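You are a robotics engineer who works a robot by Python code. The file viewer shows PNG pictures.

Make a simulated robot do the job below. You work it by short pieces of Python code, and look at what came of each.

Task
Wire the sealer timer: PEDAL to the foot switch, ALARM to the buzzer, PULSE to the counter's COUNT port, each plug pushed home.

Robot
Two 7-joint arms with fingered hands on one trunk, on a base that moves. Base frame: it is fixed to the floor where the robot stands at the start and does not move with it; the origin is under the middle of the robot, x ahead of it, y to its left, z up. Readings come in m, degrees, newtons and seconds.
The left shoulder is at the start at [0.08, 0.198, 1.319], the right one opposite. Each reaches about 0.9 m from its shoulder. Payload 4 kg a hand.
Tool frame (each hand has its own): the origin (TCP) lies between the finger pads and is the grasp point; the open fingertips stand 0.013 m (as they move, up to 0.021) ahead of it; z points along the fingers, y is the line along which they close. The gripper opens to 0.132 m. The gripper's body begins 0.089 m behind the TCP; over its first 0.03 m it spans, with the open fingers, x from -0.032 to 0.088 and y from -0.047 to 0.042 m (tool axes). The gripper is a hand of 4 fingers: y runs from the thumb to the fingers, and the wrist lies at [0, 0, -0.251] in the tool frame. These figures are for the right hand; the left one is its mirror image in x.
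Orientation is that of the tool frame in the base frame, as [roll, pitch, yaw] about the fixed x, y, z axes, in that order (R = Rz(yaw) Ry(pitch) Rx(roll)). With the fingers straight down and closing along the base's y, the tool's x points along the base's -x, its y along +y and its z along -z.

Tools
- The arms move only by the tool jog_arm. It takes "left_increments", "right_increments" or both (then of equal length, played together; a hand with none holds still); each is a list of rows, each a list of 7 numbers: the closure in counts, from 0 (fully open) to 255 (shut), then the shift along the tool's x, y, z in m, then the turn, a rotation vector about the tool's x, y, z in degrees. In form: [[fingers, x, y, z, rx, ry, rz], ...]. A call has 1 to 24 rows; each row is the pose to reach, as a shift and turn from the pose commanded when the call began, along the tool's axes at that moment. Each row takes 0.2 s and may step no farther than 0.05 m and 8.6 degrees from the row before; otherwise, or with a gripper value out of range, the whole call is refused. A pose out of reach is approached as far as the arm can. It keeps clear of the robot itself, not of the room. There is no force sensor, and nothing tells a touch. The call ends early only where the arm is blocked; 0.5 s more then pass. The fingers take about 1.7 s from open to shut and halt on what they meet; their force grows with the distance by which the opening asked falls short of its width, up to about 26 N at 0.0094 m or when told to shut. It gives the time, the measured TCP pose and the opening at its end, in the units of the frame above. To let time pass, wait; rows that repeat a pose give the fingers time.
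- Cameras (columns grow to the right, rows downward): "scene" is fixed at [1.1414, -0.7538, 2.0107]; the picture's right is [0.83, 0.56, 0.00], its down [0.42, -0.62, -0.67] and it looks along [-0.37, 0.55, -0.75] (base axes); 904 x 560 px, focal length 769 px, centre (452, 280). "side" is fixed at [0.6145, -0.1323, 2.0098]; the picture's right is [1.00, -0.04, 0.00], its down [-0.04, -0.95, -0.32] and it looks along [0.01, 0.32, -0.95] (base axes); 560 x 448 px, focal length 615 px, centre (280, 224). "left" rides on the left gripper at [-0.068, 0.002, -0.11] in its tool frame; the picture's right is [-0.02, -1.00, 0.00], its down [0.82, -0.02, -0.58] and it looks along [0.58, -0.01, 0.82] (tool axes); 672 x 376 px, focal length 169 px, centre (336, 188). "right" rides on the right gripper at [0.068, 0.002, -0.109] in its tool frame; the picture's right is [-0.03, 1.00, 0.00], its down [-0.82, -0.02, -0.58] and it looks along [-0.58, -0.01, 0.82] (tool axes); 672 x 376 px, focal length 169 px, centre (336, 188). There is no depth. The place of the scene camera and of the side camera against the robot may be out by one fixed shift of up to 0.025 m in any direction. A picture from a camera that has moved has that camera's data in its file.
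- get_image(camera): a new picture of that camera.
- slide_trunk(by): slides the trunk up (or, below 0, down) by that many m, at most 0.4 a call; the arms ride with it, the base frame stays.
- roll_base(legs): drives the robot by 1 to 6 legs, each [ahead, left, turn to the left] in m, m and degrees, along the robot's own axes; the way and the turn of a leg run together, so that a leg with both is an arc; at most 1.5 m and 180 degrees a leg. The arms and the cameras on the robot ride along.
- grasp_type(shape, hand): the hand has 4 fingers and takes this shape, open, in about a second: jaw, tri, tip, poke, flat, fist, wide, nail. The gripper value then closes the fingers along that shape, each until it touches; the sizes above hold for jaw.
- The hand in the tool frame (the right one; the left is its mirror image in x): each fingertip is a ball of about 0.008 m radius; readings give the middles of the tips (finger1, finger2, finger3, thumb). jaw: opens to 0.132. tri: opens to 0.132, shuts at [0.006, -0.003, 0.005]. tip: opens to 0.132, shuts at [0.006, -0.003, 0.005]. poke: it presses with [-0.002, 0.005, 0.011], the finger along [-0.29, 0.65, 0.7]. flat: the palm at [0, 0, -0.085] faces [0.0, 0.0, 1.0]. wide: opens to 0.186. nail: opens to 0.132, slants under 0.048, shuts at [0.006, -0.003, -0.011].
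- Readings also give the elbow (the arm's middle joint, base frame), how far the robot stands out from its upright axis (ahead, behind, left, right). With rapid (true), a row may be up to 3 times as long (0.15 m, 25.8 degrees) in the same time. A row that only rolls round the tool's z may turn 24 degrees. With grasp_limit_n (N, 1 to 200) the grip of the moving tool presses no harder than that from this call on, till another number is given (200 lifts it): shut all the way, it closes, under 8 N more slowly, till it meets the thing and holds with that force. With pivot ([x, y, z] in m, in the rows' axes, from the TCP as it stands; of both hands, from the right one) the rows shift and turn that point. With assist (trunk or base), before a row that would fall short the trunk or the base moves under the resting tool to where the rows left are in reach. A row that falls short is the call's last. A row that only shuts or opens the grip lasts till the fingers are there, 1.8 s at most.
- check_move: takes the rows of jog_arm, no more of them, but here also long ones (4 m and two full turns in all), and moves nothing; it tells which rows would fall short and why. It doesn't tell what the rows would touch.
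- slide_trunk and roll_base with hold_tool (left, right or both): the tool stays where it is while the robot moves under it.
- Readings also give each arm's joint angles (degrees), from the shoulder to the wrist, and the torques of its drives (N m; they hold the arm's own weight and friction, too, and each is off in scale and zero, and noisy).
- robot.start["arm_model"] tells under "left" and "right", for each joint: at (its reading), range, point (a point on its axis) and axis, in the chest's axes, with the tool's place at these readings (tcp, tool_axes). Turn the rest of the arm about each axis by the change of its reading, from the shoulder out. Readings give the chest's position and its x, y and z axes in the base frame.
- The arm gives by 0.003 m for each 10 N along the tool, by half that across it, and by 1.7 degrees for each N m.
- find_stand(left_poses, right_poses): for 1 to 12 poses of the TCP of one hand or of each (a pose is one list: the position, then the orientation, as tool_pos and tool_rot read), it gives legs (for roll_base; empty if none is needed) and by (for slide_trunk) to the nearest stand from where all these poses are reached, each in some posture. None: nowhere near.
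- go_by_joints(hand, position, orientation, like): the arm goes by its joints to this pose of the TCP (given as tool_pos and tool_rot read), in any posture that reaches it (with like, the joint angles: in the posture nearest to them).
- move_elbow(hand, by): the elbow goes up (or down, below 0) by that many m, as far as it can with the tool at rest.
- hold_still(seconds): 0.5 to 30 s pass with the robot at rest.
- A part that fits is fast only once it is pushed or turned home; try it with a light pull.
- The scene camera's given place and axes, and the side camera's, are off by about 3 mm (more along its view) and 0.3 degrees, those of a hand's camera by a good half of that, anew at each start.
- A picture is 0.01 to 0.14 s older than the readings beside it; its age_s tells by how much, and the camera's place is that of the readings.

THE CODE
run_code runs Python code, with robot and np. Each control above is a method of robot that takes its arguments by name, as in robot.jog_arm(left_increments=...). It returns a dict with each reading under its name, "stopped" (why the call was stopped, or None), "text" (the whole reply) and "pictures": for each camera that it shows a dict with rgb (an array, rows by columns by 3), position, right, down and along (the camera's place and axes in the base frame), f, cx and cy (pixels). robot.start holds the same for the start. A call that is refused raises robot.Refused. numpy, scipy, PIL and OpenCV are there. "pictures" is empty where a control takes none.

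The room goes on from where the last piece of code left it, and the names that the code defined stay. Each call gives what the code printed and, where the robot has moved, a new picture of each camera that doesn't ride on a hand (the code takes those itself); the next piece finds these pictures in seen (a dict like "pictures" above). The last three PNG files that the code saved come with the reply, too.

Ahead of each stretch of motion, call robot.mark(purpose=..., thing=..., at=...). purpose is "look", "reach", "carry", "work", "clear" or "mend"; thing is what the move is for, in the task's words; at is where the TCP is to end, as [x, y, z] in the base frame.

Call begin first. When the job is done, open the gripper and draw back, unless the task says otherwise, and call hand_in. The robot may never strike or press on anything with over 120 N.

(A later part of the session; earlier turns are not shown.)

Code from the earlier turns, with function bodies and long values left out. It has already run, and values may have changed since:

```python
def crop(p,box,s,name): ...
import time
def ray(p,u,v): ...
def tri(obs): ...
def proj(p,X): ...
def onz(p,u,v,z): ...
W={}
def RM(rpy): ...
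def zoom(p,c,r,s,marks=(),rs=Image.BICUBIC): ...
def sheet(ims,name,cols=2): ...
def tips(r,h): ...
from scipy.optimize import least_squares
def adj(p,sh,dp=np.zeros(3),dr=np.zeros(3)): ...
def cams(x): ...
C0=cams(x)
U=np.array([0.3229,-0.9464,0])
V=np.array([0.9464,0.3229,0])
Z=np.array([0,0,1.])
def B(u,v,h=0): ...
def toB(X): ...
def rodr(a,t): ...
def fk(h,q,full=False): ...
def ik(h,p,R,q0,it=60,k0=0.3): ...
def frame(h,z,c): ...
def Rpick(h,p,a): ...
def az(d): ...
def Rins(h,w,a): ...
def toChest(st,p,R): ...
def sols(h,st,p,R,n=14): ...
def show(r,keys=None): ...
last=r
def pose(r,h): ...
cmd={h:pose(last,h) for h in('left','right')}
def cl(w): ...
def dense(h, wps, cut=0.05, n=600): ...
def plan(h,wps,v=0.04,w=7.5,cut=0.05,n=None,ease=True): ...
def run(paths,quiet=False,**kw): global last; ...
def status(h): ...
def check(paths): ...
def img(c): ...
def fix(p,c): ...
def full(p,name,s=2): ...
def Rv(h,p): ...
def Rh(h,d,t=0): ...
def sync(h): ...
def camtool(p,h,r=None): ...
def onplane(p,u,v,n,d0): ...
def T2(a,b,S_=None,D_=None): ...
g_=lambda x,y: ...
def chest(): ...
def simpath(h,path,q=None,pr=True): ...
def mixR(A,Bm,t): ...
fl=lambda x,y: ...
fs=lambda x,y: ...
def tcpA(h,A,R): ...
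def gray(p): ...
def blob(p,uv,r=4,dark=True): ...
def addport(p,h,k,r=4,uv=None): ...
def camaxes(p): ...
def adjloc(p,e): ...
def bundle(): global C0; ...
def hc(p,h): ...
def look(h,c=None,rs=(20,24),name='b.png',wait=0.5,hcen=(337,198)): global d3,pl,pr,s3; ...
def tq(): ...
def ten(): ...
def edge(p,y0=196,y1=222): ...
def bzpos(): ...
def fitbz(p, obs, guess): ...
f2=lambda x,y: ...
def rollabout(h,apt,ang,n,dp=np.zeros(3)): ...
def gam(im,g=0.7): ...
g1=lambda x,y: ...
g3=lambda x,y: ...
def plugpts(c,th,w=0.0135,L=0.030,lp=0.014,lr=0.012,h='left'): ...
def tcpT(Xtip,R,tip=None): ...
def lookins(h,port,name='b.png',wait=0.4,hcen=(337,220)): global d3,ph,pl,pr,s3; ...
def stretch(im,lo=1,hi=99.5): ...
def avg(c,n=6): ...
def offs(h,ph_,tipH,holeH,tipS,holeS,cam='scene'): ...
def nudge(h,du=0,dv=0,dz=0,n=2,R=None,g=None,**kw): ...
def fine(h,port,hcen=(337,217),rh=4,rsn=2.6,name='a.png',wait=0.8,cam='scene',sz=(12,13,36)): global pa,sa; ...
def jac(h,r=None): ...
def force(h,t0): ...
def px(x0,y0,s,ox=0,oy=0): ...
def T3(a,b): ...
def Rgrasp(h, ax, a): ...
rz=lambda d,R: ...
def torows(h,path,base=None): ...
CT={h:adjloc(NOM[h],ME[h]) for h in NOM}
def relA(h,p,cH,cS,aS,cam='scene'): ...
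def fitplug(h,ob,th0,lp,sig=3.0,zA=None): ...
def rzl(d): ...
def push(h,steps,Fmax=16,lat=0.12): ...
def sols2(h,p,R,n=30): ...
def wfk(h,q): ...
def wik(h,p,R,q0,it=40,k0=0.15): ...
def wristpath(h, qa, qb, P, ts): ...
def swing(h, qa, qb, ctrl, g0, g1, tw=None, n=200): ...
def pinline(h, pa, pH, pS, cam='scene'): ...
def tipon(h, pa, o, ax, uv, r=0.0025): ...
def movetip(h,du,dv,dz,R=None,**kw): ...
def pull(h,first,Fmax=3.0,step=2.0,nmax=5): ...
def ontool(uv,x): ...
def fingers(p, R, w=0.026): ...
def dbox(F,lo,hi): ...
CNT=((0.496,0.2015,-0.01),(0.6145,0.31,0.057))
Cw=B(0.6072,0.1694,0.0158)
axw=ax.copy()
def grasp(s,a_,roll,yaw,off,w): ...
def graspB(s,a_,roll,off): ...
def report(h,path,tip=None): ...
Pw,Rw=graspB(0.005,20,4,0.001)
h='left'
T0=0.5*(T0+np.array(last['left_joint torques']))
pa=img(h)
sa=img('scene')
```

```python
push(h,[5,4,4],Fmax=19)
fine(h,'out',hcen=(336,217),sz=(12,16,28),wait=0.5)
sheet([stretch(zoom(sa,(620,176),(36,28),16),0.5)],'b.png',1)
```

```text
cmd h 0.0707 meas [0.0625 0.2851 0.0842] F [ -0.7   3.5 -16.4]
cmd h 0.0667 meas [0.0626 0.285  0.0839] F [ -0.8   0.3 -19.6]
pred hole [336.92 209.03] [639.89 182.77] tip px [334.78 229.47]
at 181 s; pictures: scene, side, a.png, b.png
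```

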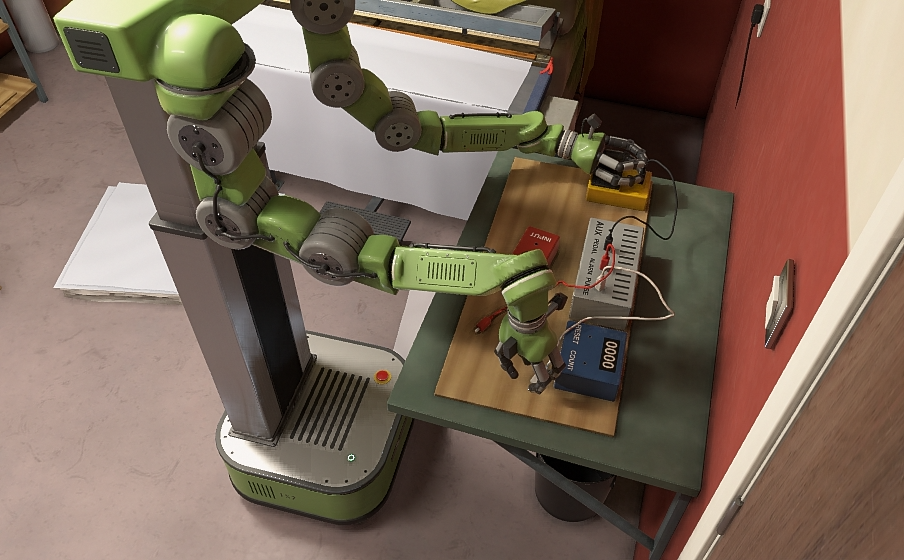

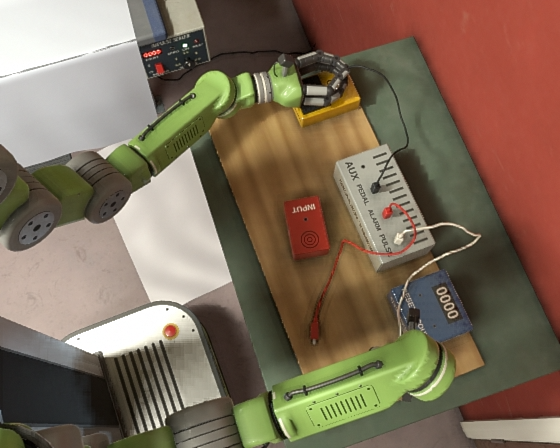

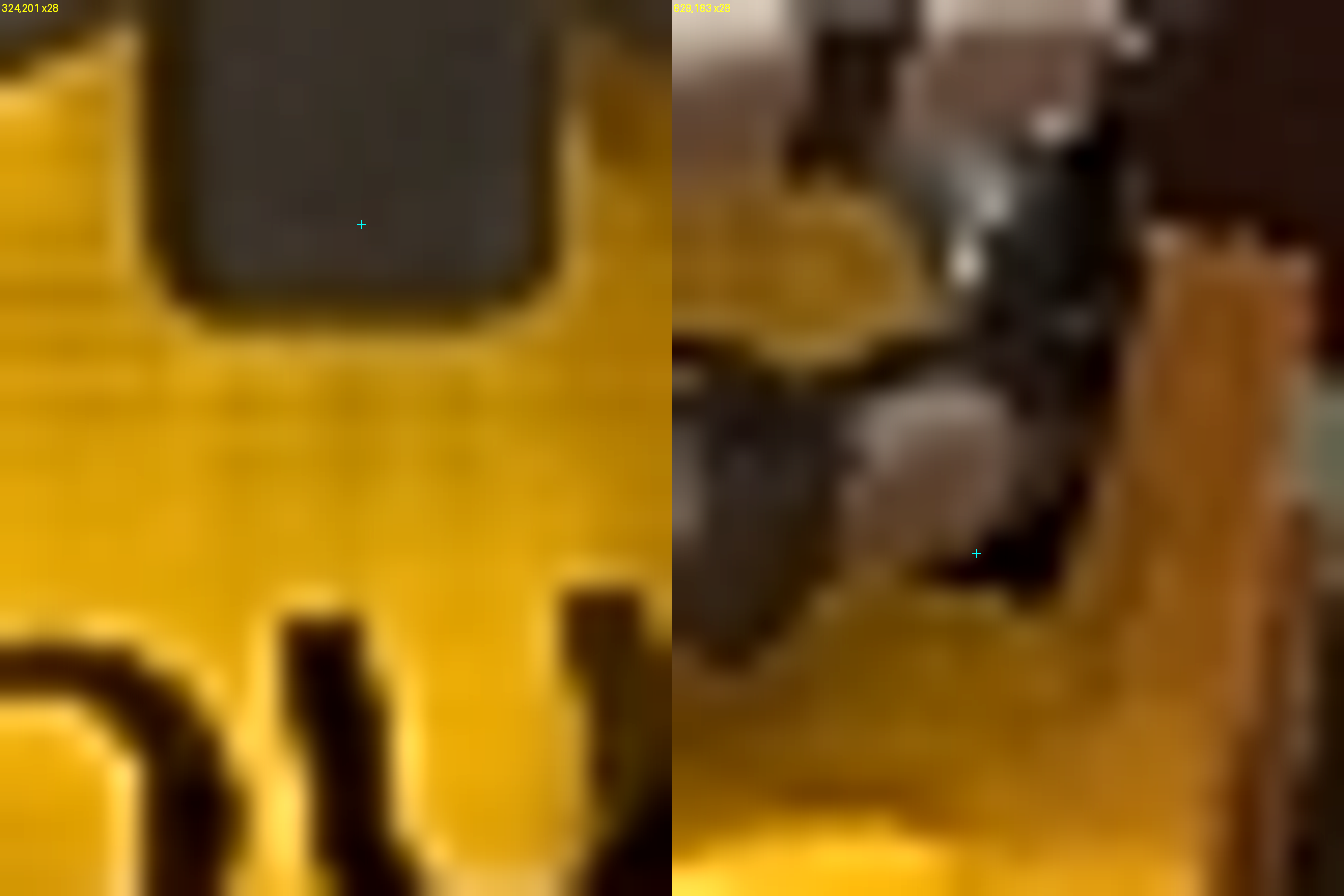

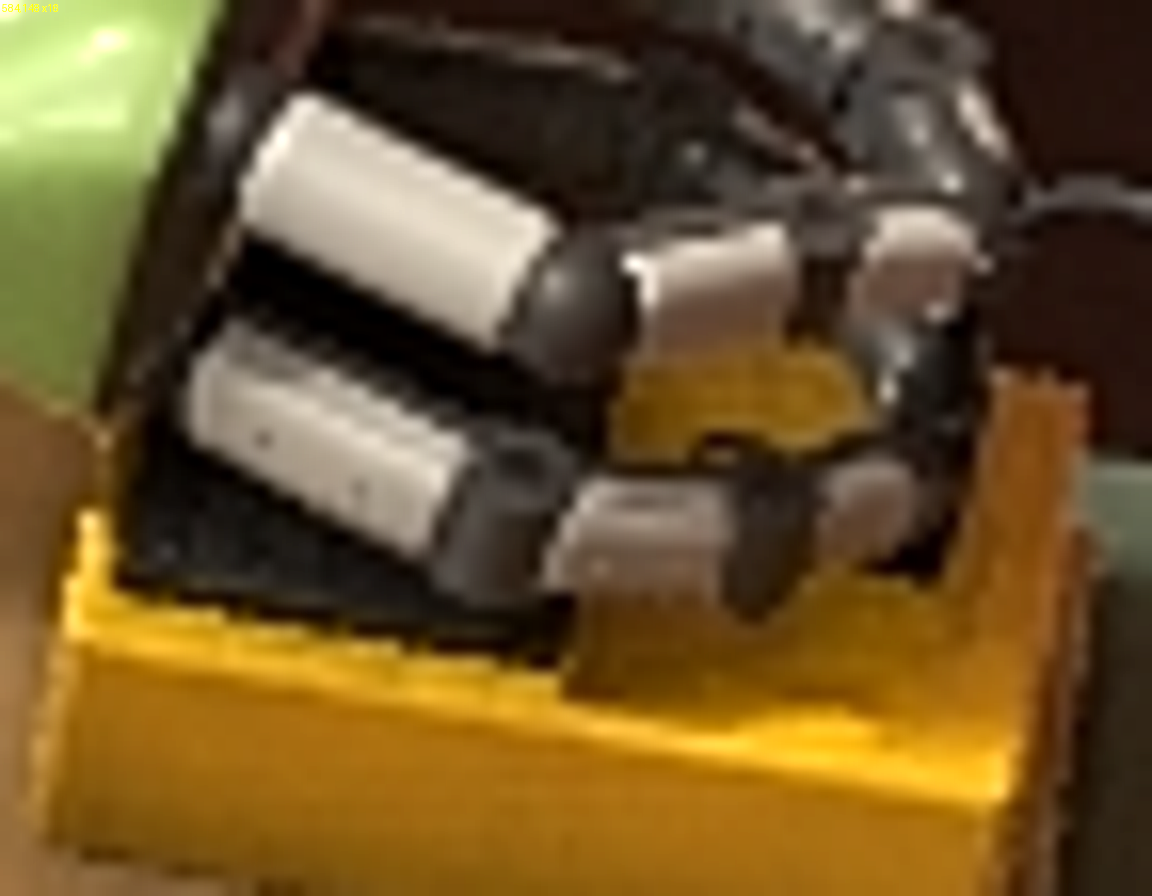

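```python
robot.mark(purpose='work',thing='black plug in OUT (light pull)',at=list(map(float,pose(last,h)[0])))
pull(h,13,Fmax=3.2,nmax=4)
fine(h,'out',hcen=(336,217),sz=(12,16,28),wait=1.0)
```

```text
cmd h 0.0797 meas [0.0628 0.2844 0.0822] F [-0.4  0.2 -2.9] chest z 1.3252
cmd h 0.0829 meas [0.0629 0.2842 0.0827] F [ 0.1 -3.1  5.1] chest z 1.323
pred hole [336.22 210.04] [639.89 182.77] tip px [334.78 229.47]
at 183 s; pictures: scene, side, a.png
```

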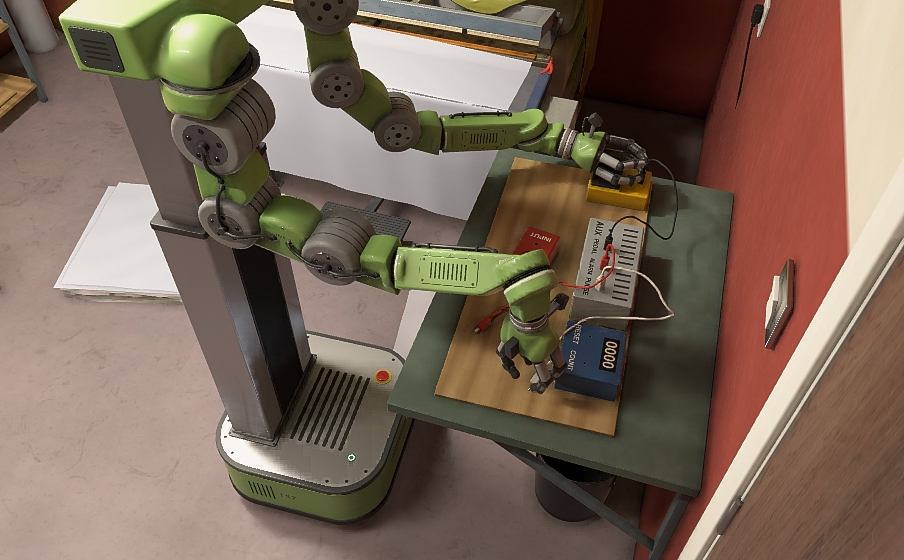

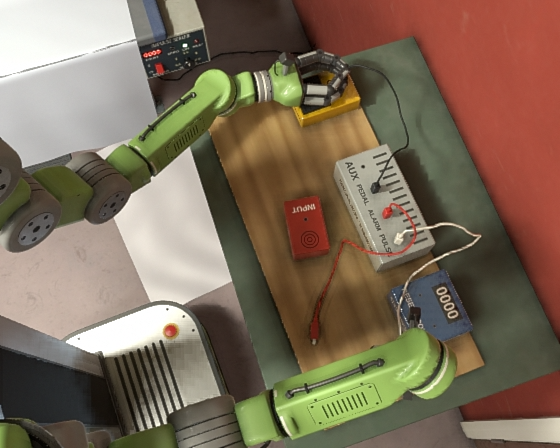

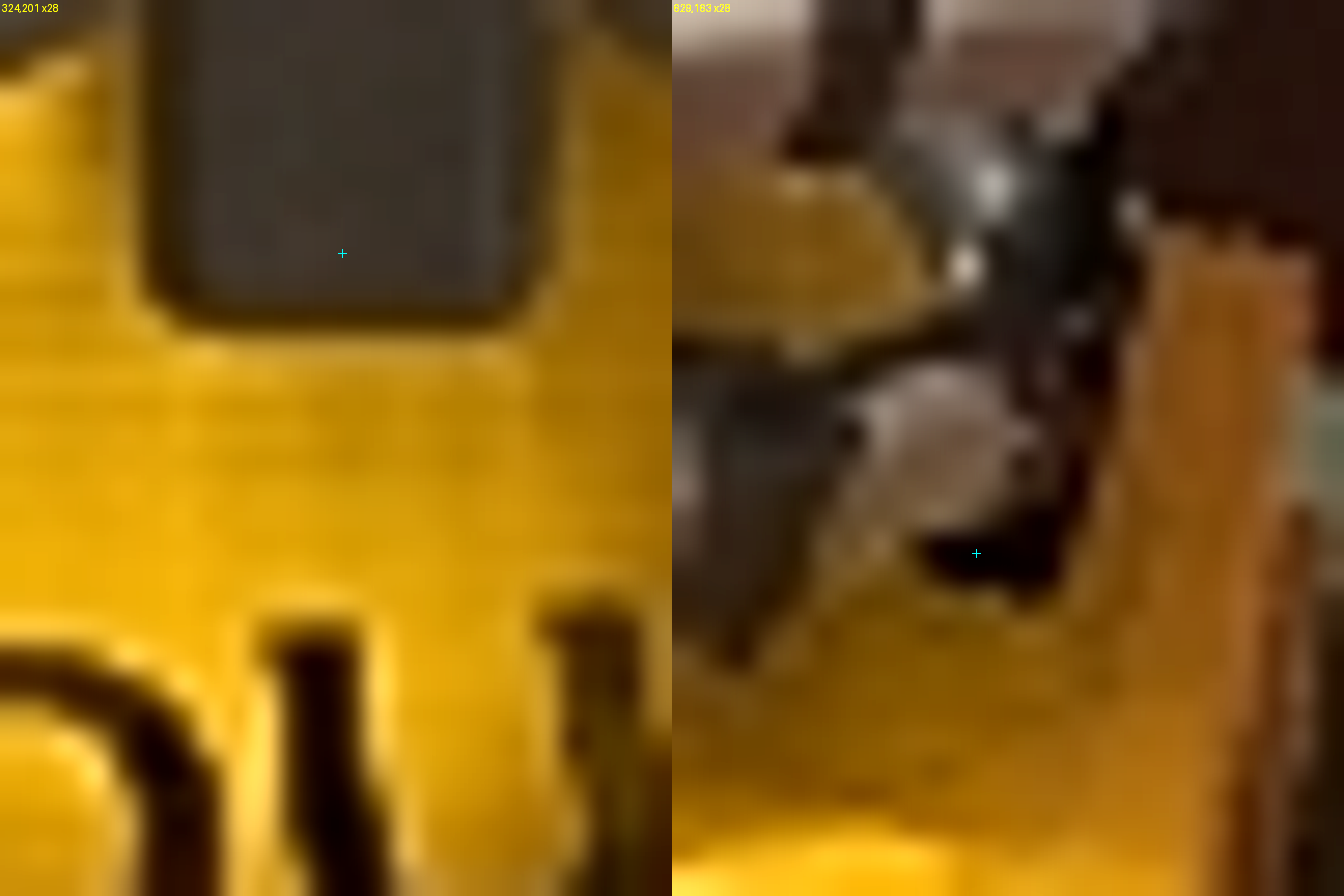

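```python
p0,R0=cmd[h];g=cl(0.026)
pe=B(0.04,0.16,0.20)
robot.mark(purpose='clear',thing='black plug in the foot switch OUT',at=list(map(float,pe)))
p1=p0-0.0015*Z
run({h:[(p1,R0,255),(p1,R0,g)]},quiet=True)
path=plan(h,[(p1-0.02*R0[:,2]+0.005*Z,R0,g),(p1-0.06*R0[:,2]+0.03*Z,R0,cl(0.03)),(pe,Rh(h,-8,18),cl(0.05))],v=0.03,cut=0.02)
qs=simpath(h,path,pr=False);print(np.round(qs[-1]))
run({h:path})
time.sleep(0.5);pl=img(h);s3=img('scene');d3=img('side')
sheet([zoom(pl,proj(hc(pl,h),W['out']+0.01*Z),(40,40),10),zoom(s3,proj(C0['scene'],W['out']+0.015*Z)-np.array([14,0]),(40,40),10,[proj(C0['scene'],W['out'])])],'a.png',2)
```

```text
[ 39. -29.  59.  81.  73. -72.  58.]
left t 187.3 B [0.0358 0.1572 0.202 ] err mm(uvz) [-4.2 -2.8  2. ] rot err [-0.6  0.4 -0.2] w 0.0474 q [39.8, -30.5, 61.7, 79.9, 73.2, -71.9, 58.0]
at 187 s; pictures: scene, side, a.png
```

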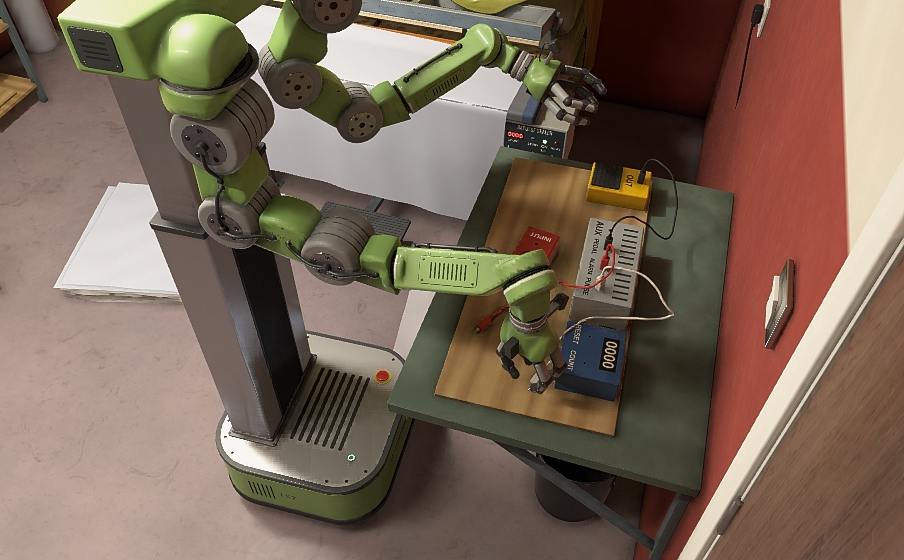

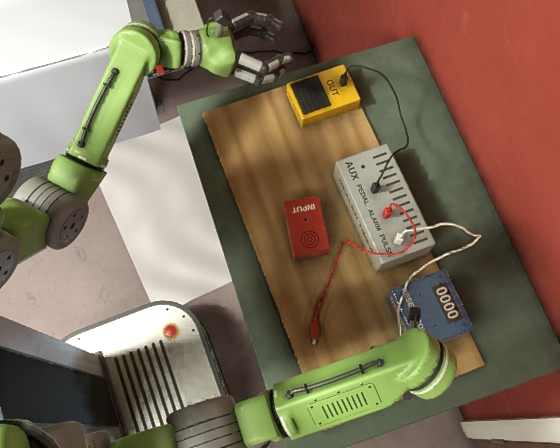

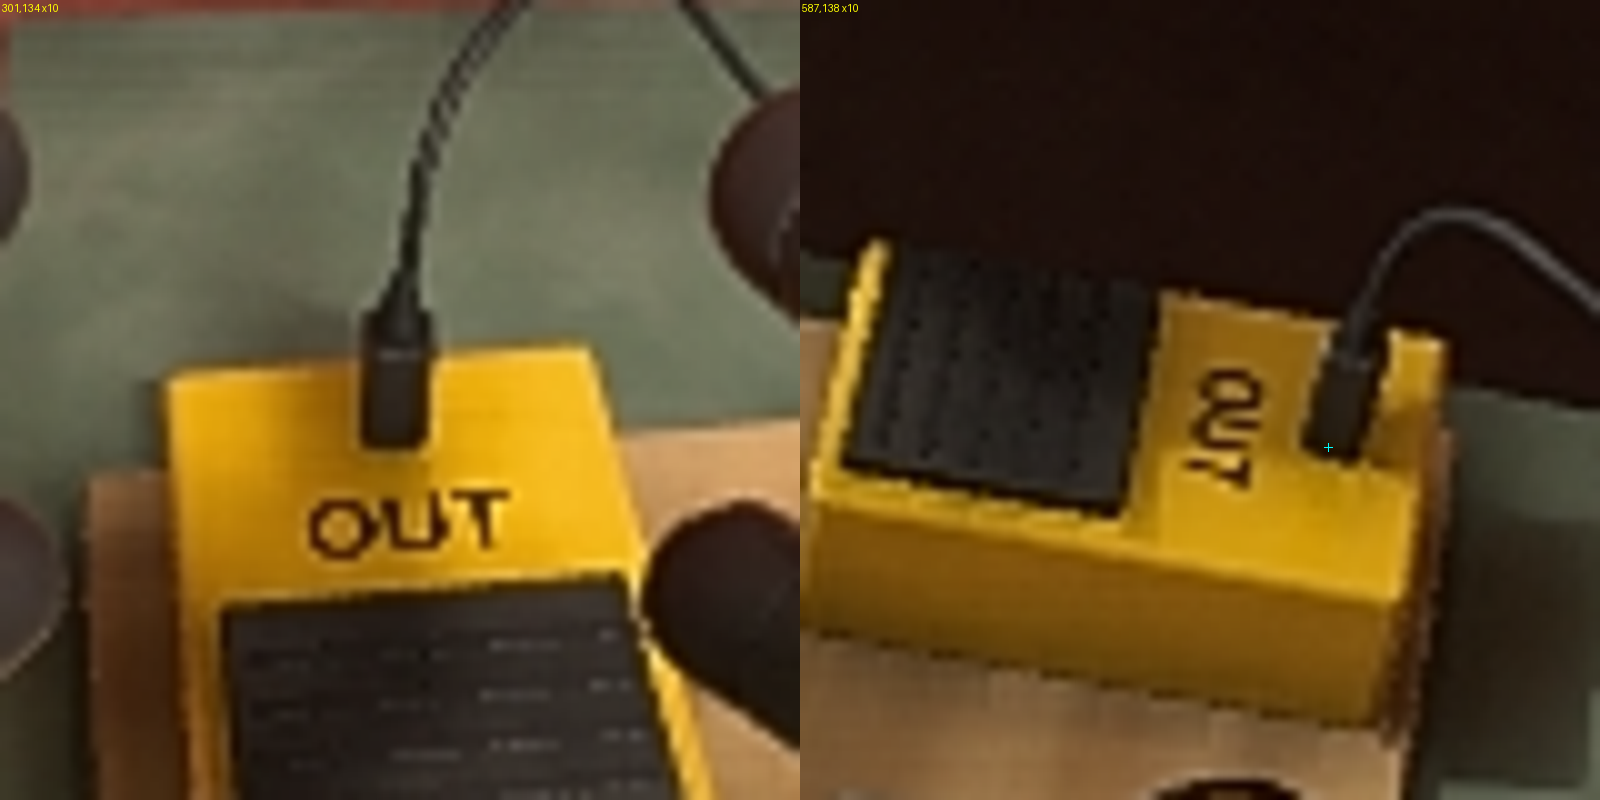

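```python
h='right';pr=img(h);q=hc(pr,h);status(h)
nrm=np.cross(axw,np.cross(Z,axw));nrm/=np.linalg.norm(nrm)
mk=[proj(q,Cw+s*axw+0.00675*nrm) for s in(-0.015,0.015)]+[proj(q,Cw+0.029*axw)]+[proj(q,B(0.6145,0.2015,z)) for z in(0,0.057)]
sheet([zoom(pr,(355,135),(70,65),8,mk)],'a.png',1)
```

```text
right t 187.3 B [0.6265 0.1595 0.0552] err mm(uvz) [-0.2  2.2  3.1] rot err [-0.2  0.2 -0.1] w 0.0262 q [3.4, -3.6, 68.9, 37.6, 43.8, -120.0, 67.2]
at 187 s; pictures: a.png
```

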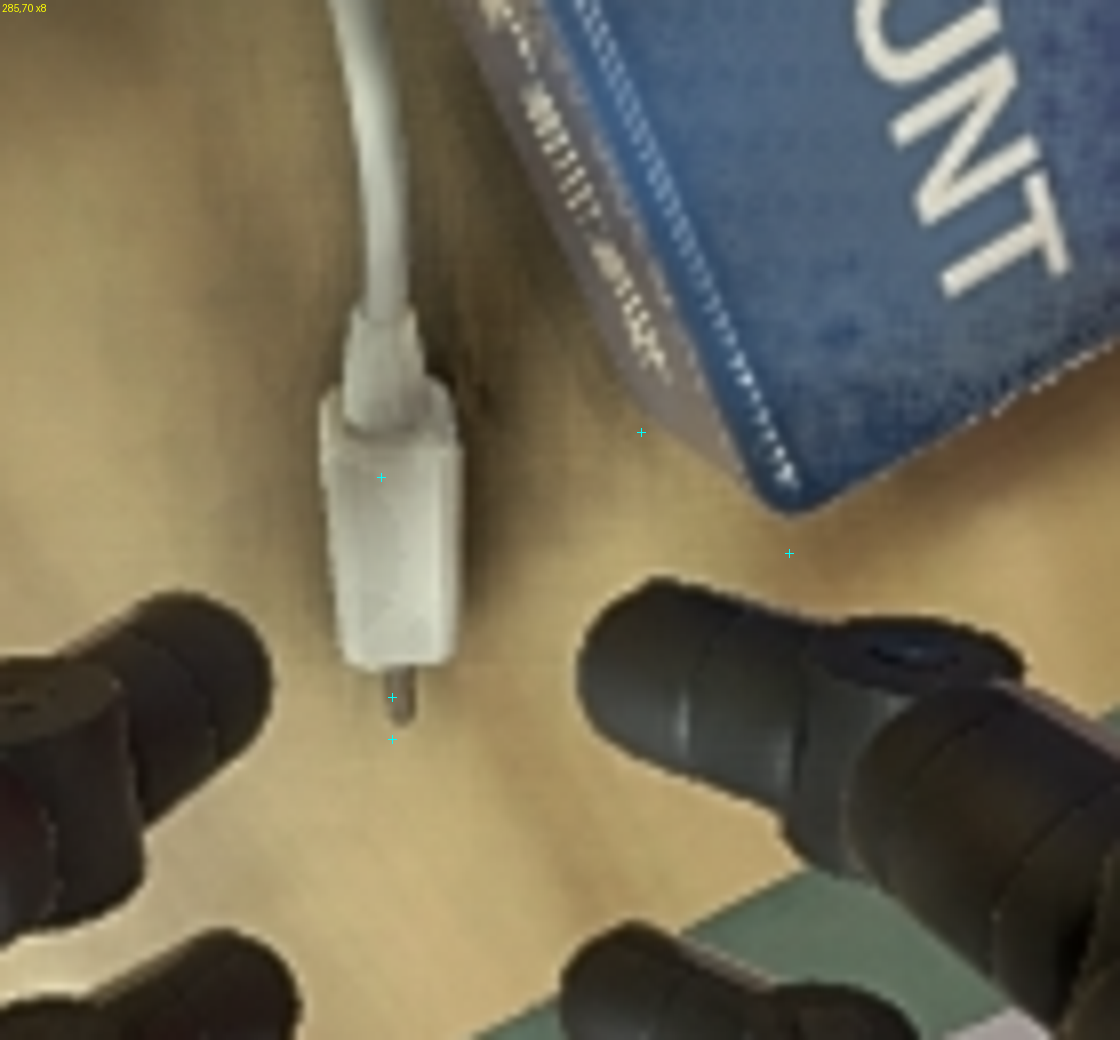

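```python
g=cl(0.026);axh=axw-Z*axw[2];axh/=np.linalg.norm(axh)
Pw2=Pw-0.002*axh-0.001*Z
robot.mark(purpose='reach',thing='white lead, plug for COUNT (too near the counter to grip squarely)',at=list(map(float,Pw2)))
run({h:plan(h,[(Pw2,Rw,g)],v=0.015)})
t,R=pose(last,h);look(h,c=t+R@np.array([0.018,0,0.005]),hcen=(340,152))
```

```text
right t 188.5 B [0.6222 0.1574 0.0197] err mm(uvz) [-2.7 -0.9  3.6] rot err [-0.2  0.1 -0.1] w 0.0263 q [2.9, -3.3, 64.0, 37.9, 40.3, -113.8, 64.1]
at 189 s; pictures: scene, side, b.png
```

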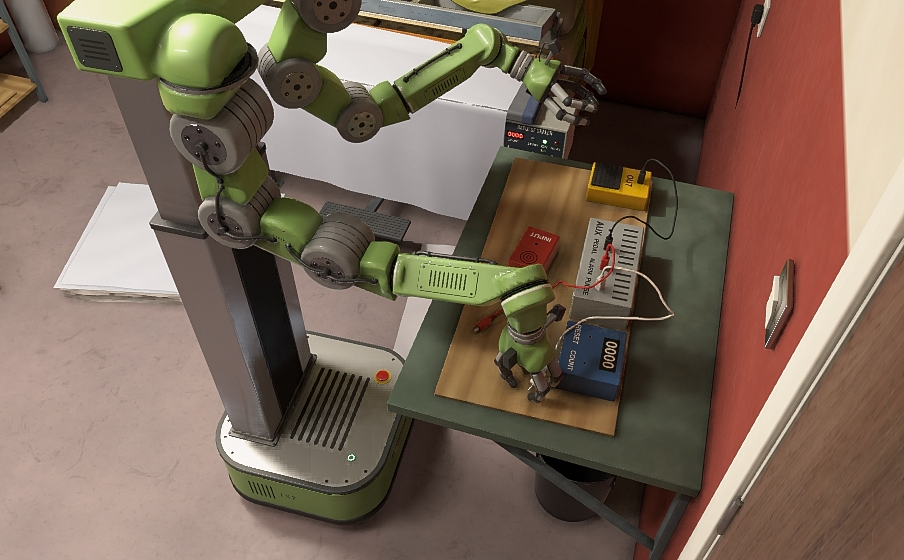

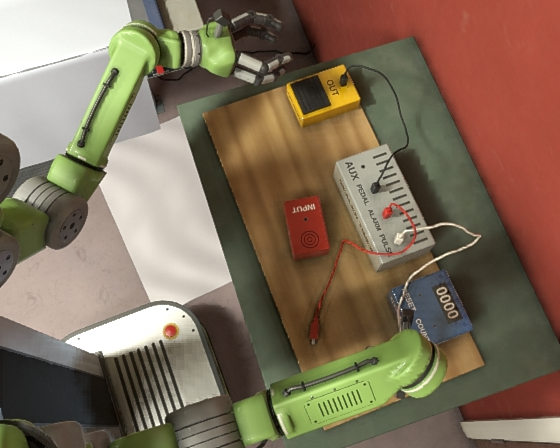

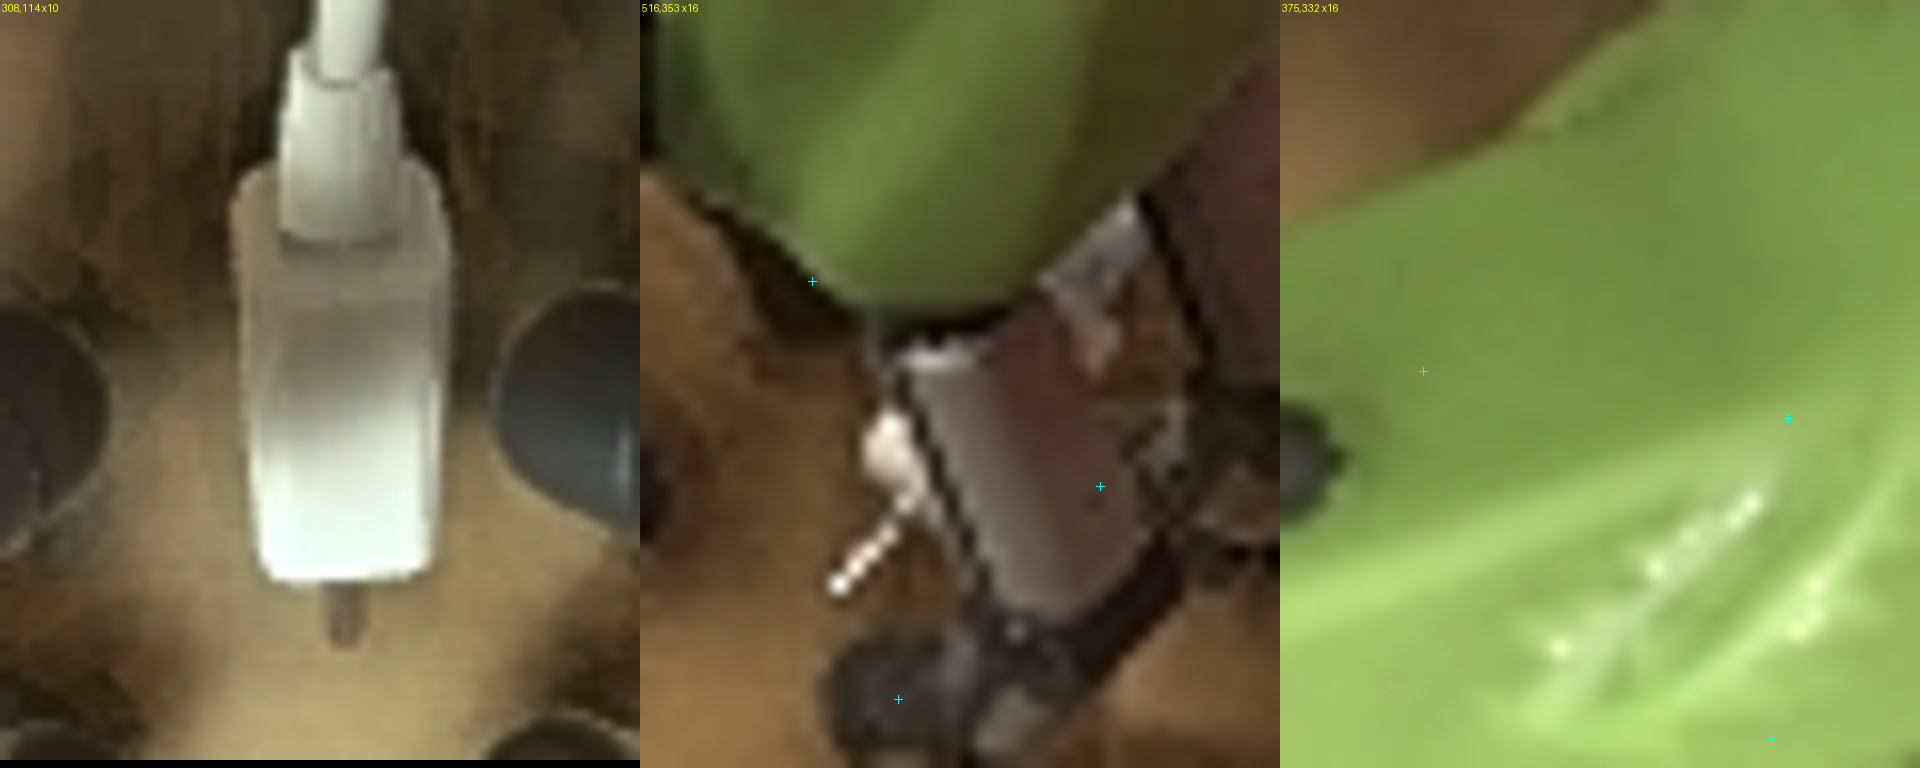

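```python
p0,R0=cmd[h];gp=cl(0.008)
Bo=np.array([0.018,0,0.005]);B0=p0+R0@Bo
Rw3=rodr(Z,np.radians(-8))@rodr(axw,np.radians(-4))@R0
B1=B0+(-0.010*U-0.047*V)
robot.mark(purpose='carry',thing='white plug out from beside the counter',at=list(map(float,B1-Rw3@Bo)))
run({h:[(p0+0.0015*R0[:,1],R0,cl(0.02)),(p0+0.0015*R0[:,1],R0,gp)]},quiet=True);print(last['right_fingertips'])
Rm=mixR(R0,Rw3,0.5)
run({h:plan(h,[(0.5*(B0+B1)+0.005*Z-Rm@Bo,Rm,gp),(B1-0.001*Z-Rw3@Bo,Rw3,gp)],v=0.02,cut=0.03)},quiet=True)
run({h:[(cmd[h][0],Rw3,cl(0.03))]})
t,R=pose(last,h);look(h,c=t+R@np.array([0.018,0,0.005]),hcen=(340,152),wait=1.0)
```

```text
[[0.0184, 0.0124, 0.002], [-0.0177, 0.0056, 0.0001], [-0.0186, -0.0057, 0.0007], [0.0181, -0.0113, 0.0025]]
right t 192.4 B [0.6127 0.1094 0.0169] err mm(uvz) [-1.2 -0.4  1.8] rot err [ 0.  -0.  -0.4] w 0.0292 q [2.7, -14.6, 72.8, 40.7, 44.3, -118.5, 73.2]
at 192 s; pictures: scene, side, b.png
```

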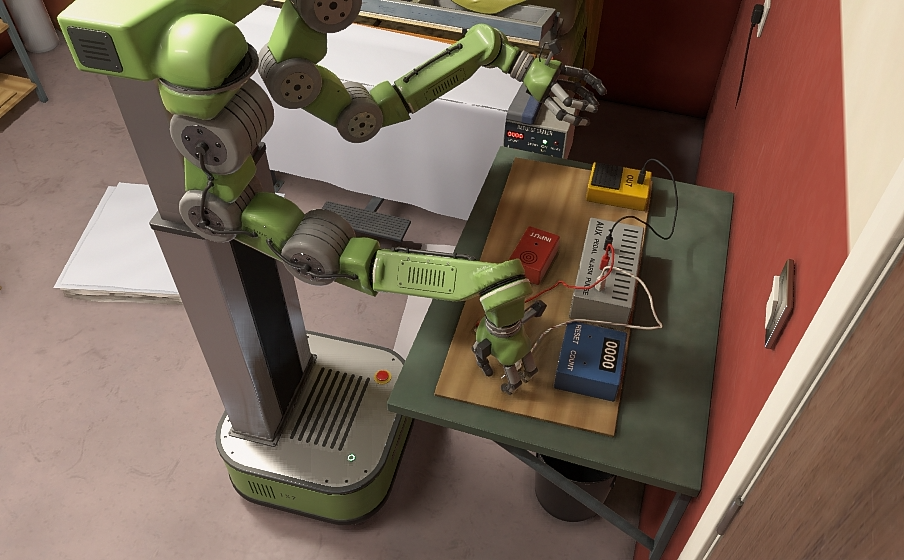

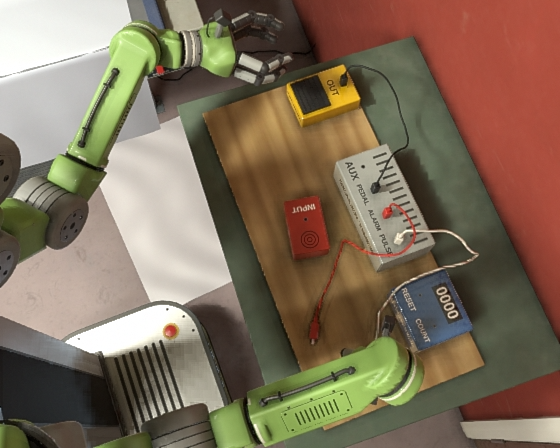

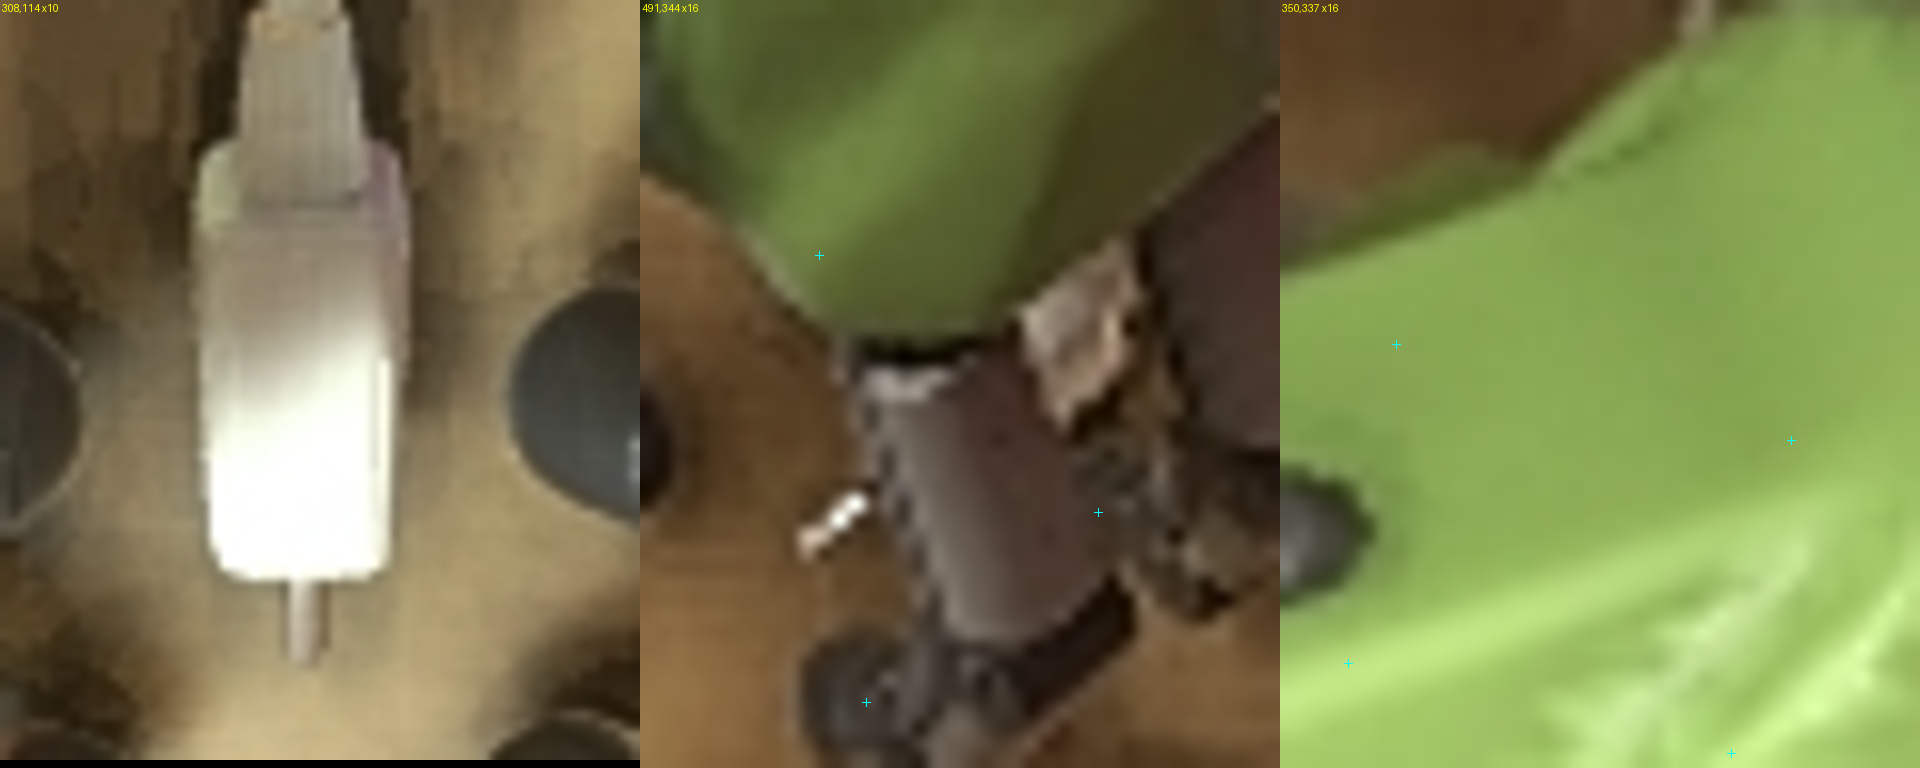

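```python
sheet([stretch(zoom(pr,(338,142),(30,45),10))],'a.png',1)
a=px(308,114,10);b=px(491,344,16,640)
t,R=pose(last,h)
Xt,e=tri([(hc(pr,h),*a(305,660)),(C0['scene'],*b(805,548))]);print('tip',np.round(toB(Xt),4),e,'tool',np.round(R.T@(Xt-t),4))
ob=dict(tip=np.array(a(305,660)),nb=np.array(a(301,578)),fr=np.array(a(300,140)))
def f(x):
    Pp_=plugpts(x[:3],x[3],lp=0.014,lr=0.010,h=h);r=[(proj(CT[h],Pp_[k])-ob[k])/0.5 for k in ob]
    r.append([(toB(t+R@Pp_['tip'])[2]-toB(Xt)[2])/0.0015]);return np.concatenate(r)
so=least_squares(f,[0.018,0,0.008,0.2]);x=so.x;Pp_=plugpts(x[:3],x[3],lp=0.014,h=h)
Cw=t+R@x[:3];axw=R@(Pp_['tip']-x[:3]);axw/=np.linalg.norm(axw)
print(np.round(x[:3],4),np.degrees(x[3]),np.round(so.fun,1),np.round(toB(Cw),4),np.round([axw@U,axw@V,axw[2]],3))
```

```text
tip [0.6181 0.1075 0.0046] [0.0007615566001021274, 0.0007615566001021248] tool [-0.0065  0.0015  0.0118]
[0.0199 0.0005 0.0067] 12.597246356214582 [ 0.2  0.   0.7  0.9 -0.9 -0.7 -0.9] [0.5962 0.1214 0.0119] [ 0.783 -0.545 -0.301]
at 192 s; pictures: a.png
```

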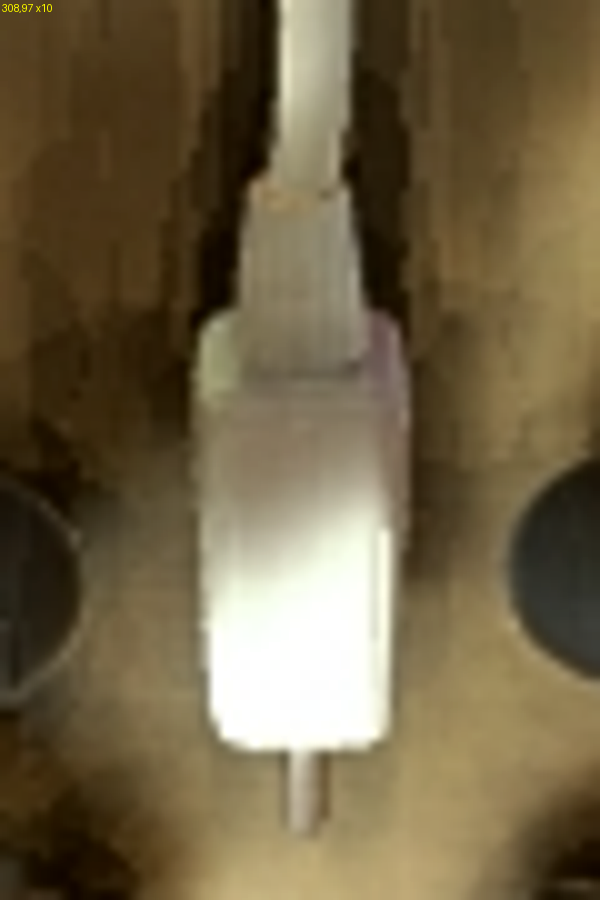

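```python
Rg=Rgrasp(h,axw,7);A=Cw-0.007*axw-0.001*Z;Pg=tcpA(h,A,Rg)
errv=pose(last,h)[0]-cmd[h][0]
F=fingers(Pg,Rg,0.03);print('counter',dbox(F,*CNT),'board',(F[:,2]-F[:,3]).min()+0.001)
Pg=Pg-0.5*errv
robot.mark(purpose='reach',thing='white lead, plug for COUNT',at=list(map(float,Pg)))
run({h:plan(h,[(Pg,Rg,cl(0.028))],v=0.015)})
look(h,hcen=(337,195),wait=0.6)
```

```text
counter 0.011974221997036882 board 0.0059868154875918405
right t 193.9 B [0.5773 0.1365 0.0209] err mm(uvz) [-0.3  1.5  0.6] rot err [ 0.1  0.  -0.3] w 0.0275 q [0.5, -11.1, 70.6, 39.6, 45.9, -113.5, 72.7]
at 194 s; pictures: scene, side, b.png
```

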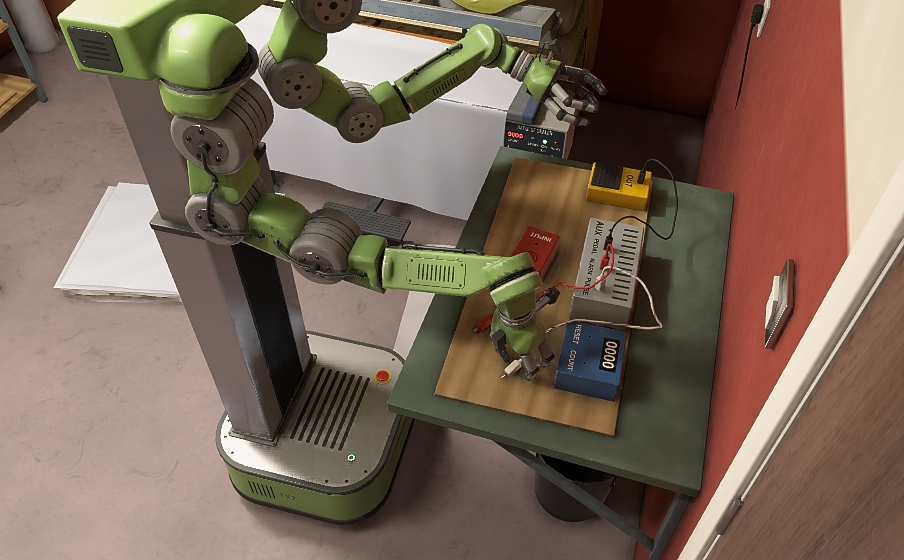

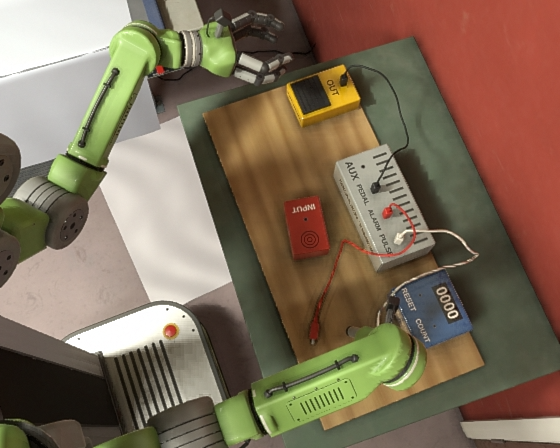

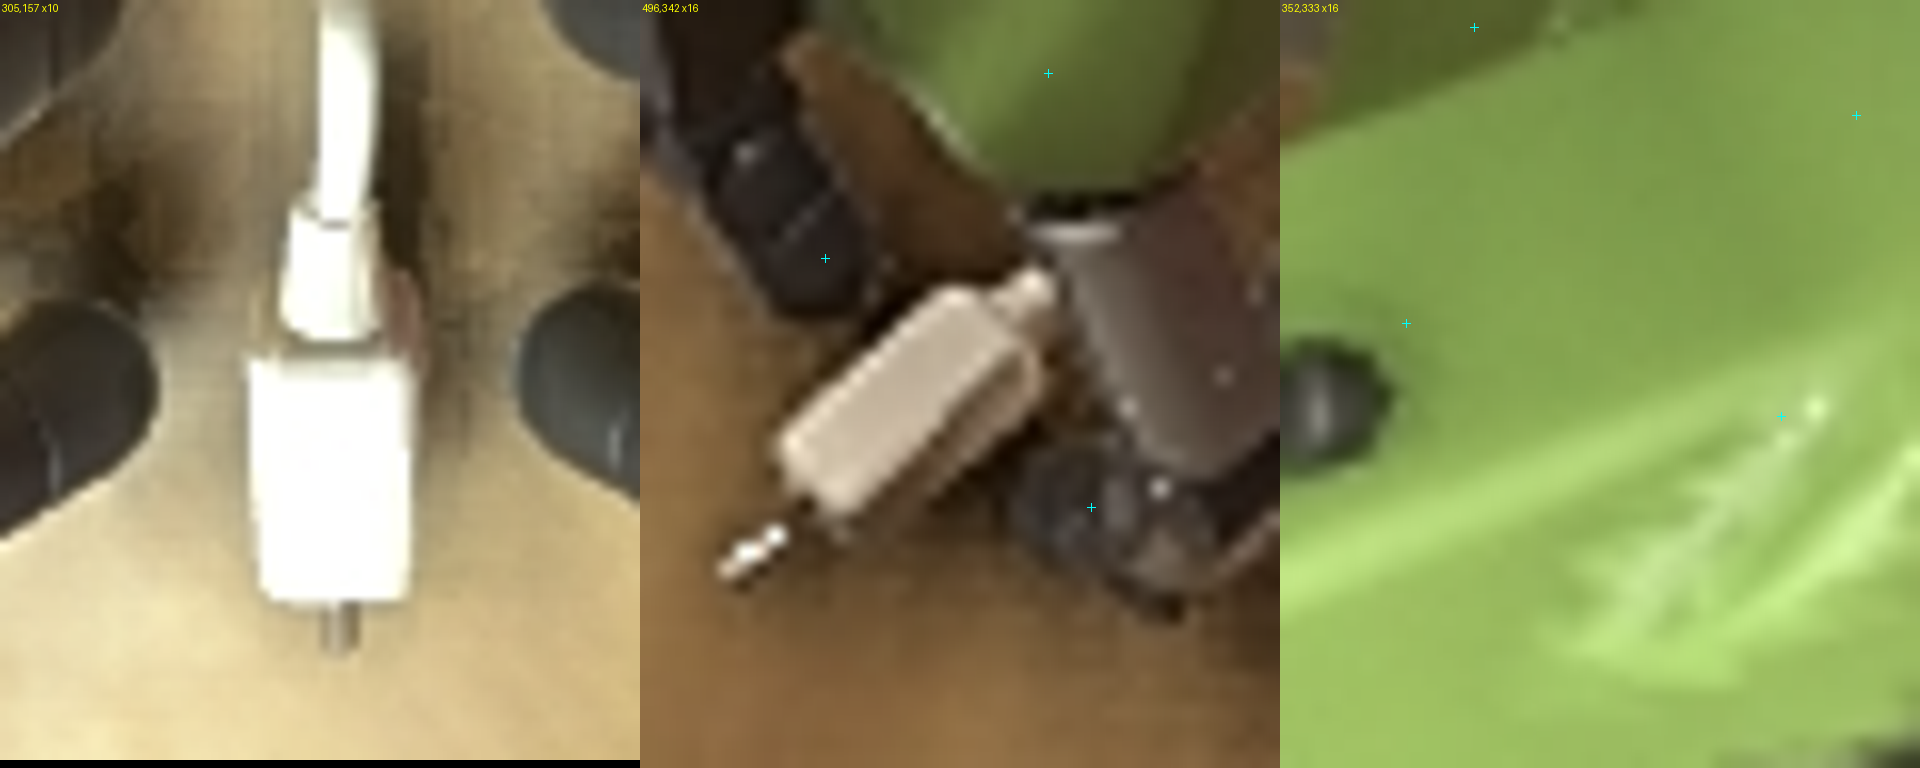

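```python
a=px(305,157,10);b=px(496,342,16,640)
d1=relA(h,pr,a(334,600),b(808,478),b(955,385))
d2=relA(h,pr,a(332,362),b(985,315),b(955,385))
d3_=relA(h,pr,a(339,652),b(725,575),b(955,385))
```

```text
plug [0.6082 0.1137 0.0137] A [0.5911 0.1266 0.0133] res [0.0001 0.0003] plug-A tool [-0.021  -0.0008 -0.0043]
plug [0.5863 0.129  0.0207] A [0.5911 0.1266 0.0133] res [0.0003 0.0003] plug-A tool [ 0.0066 -0.0007 -0.0063]
plug [0.6179 0.1071 0.0054] A [0.5911 0.1266 0.0133] res [0.0004 0.0003] plug-A tool [-0.0341 -0.0008  0.0017]
at 194 s; pictures: none, as the robot has not moved
```

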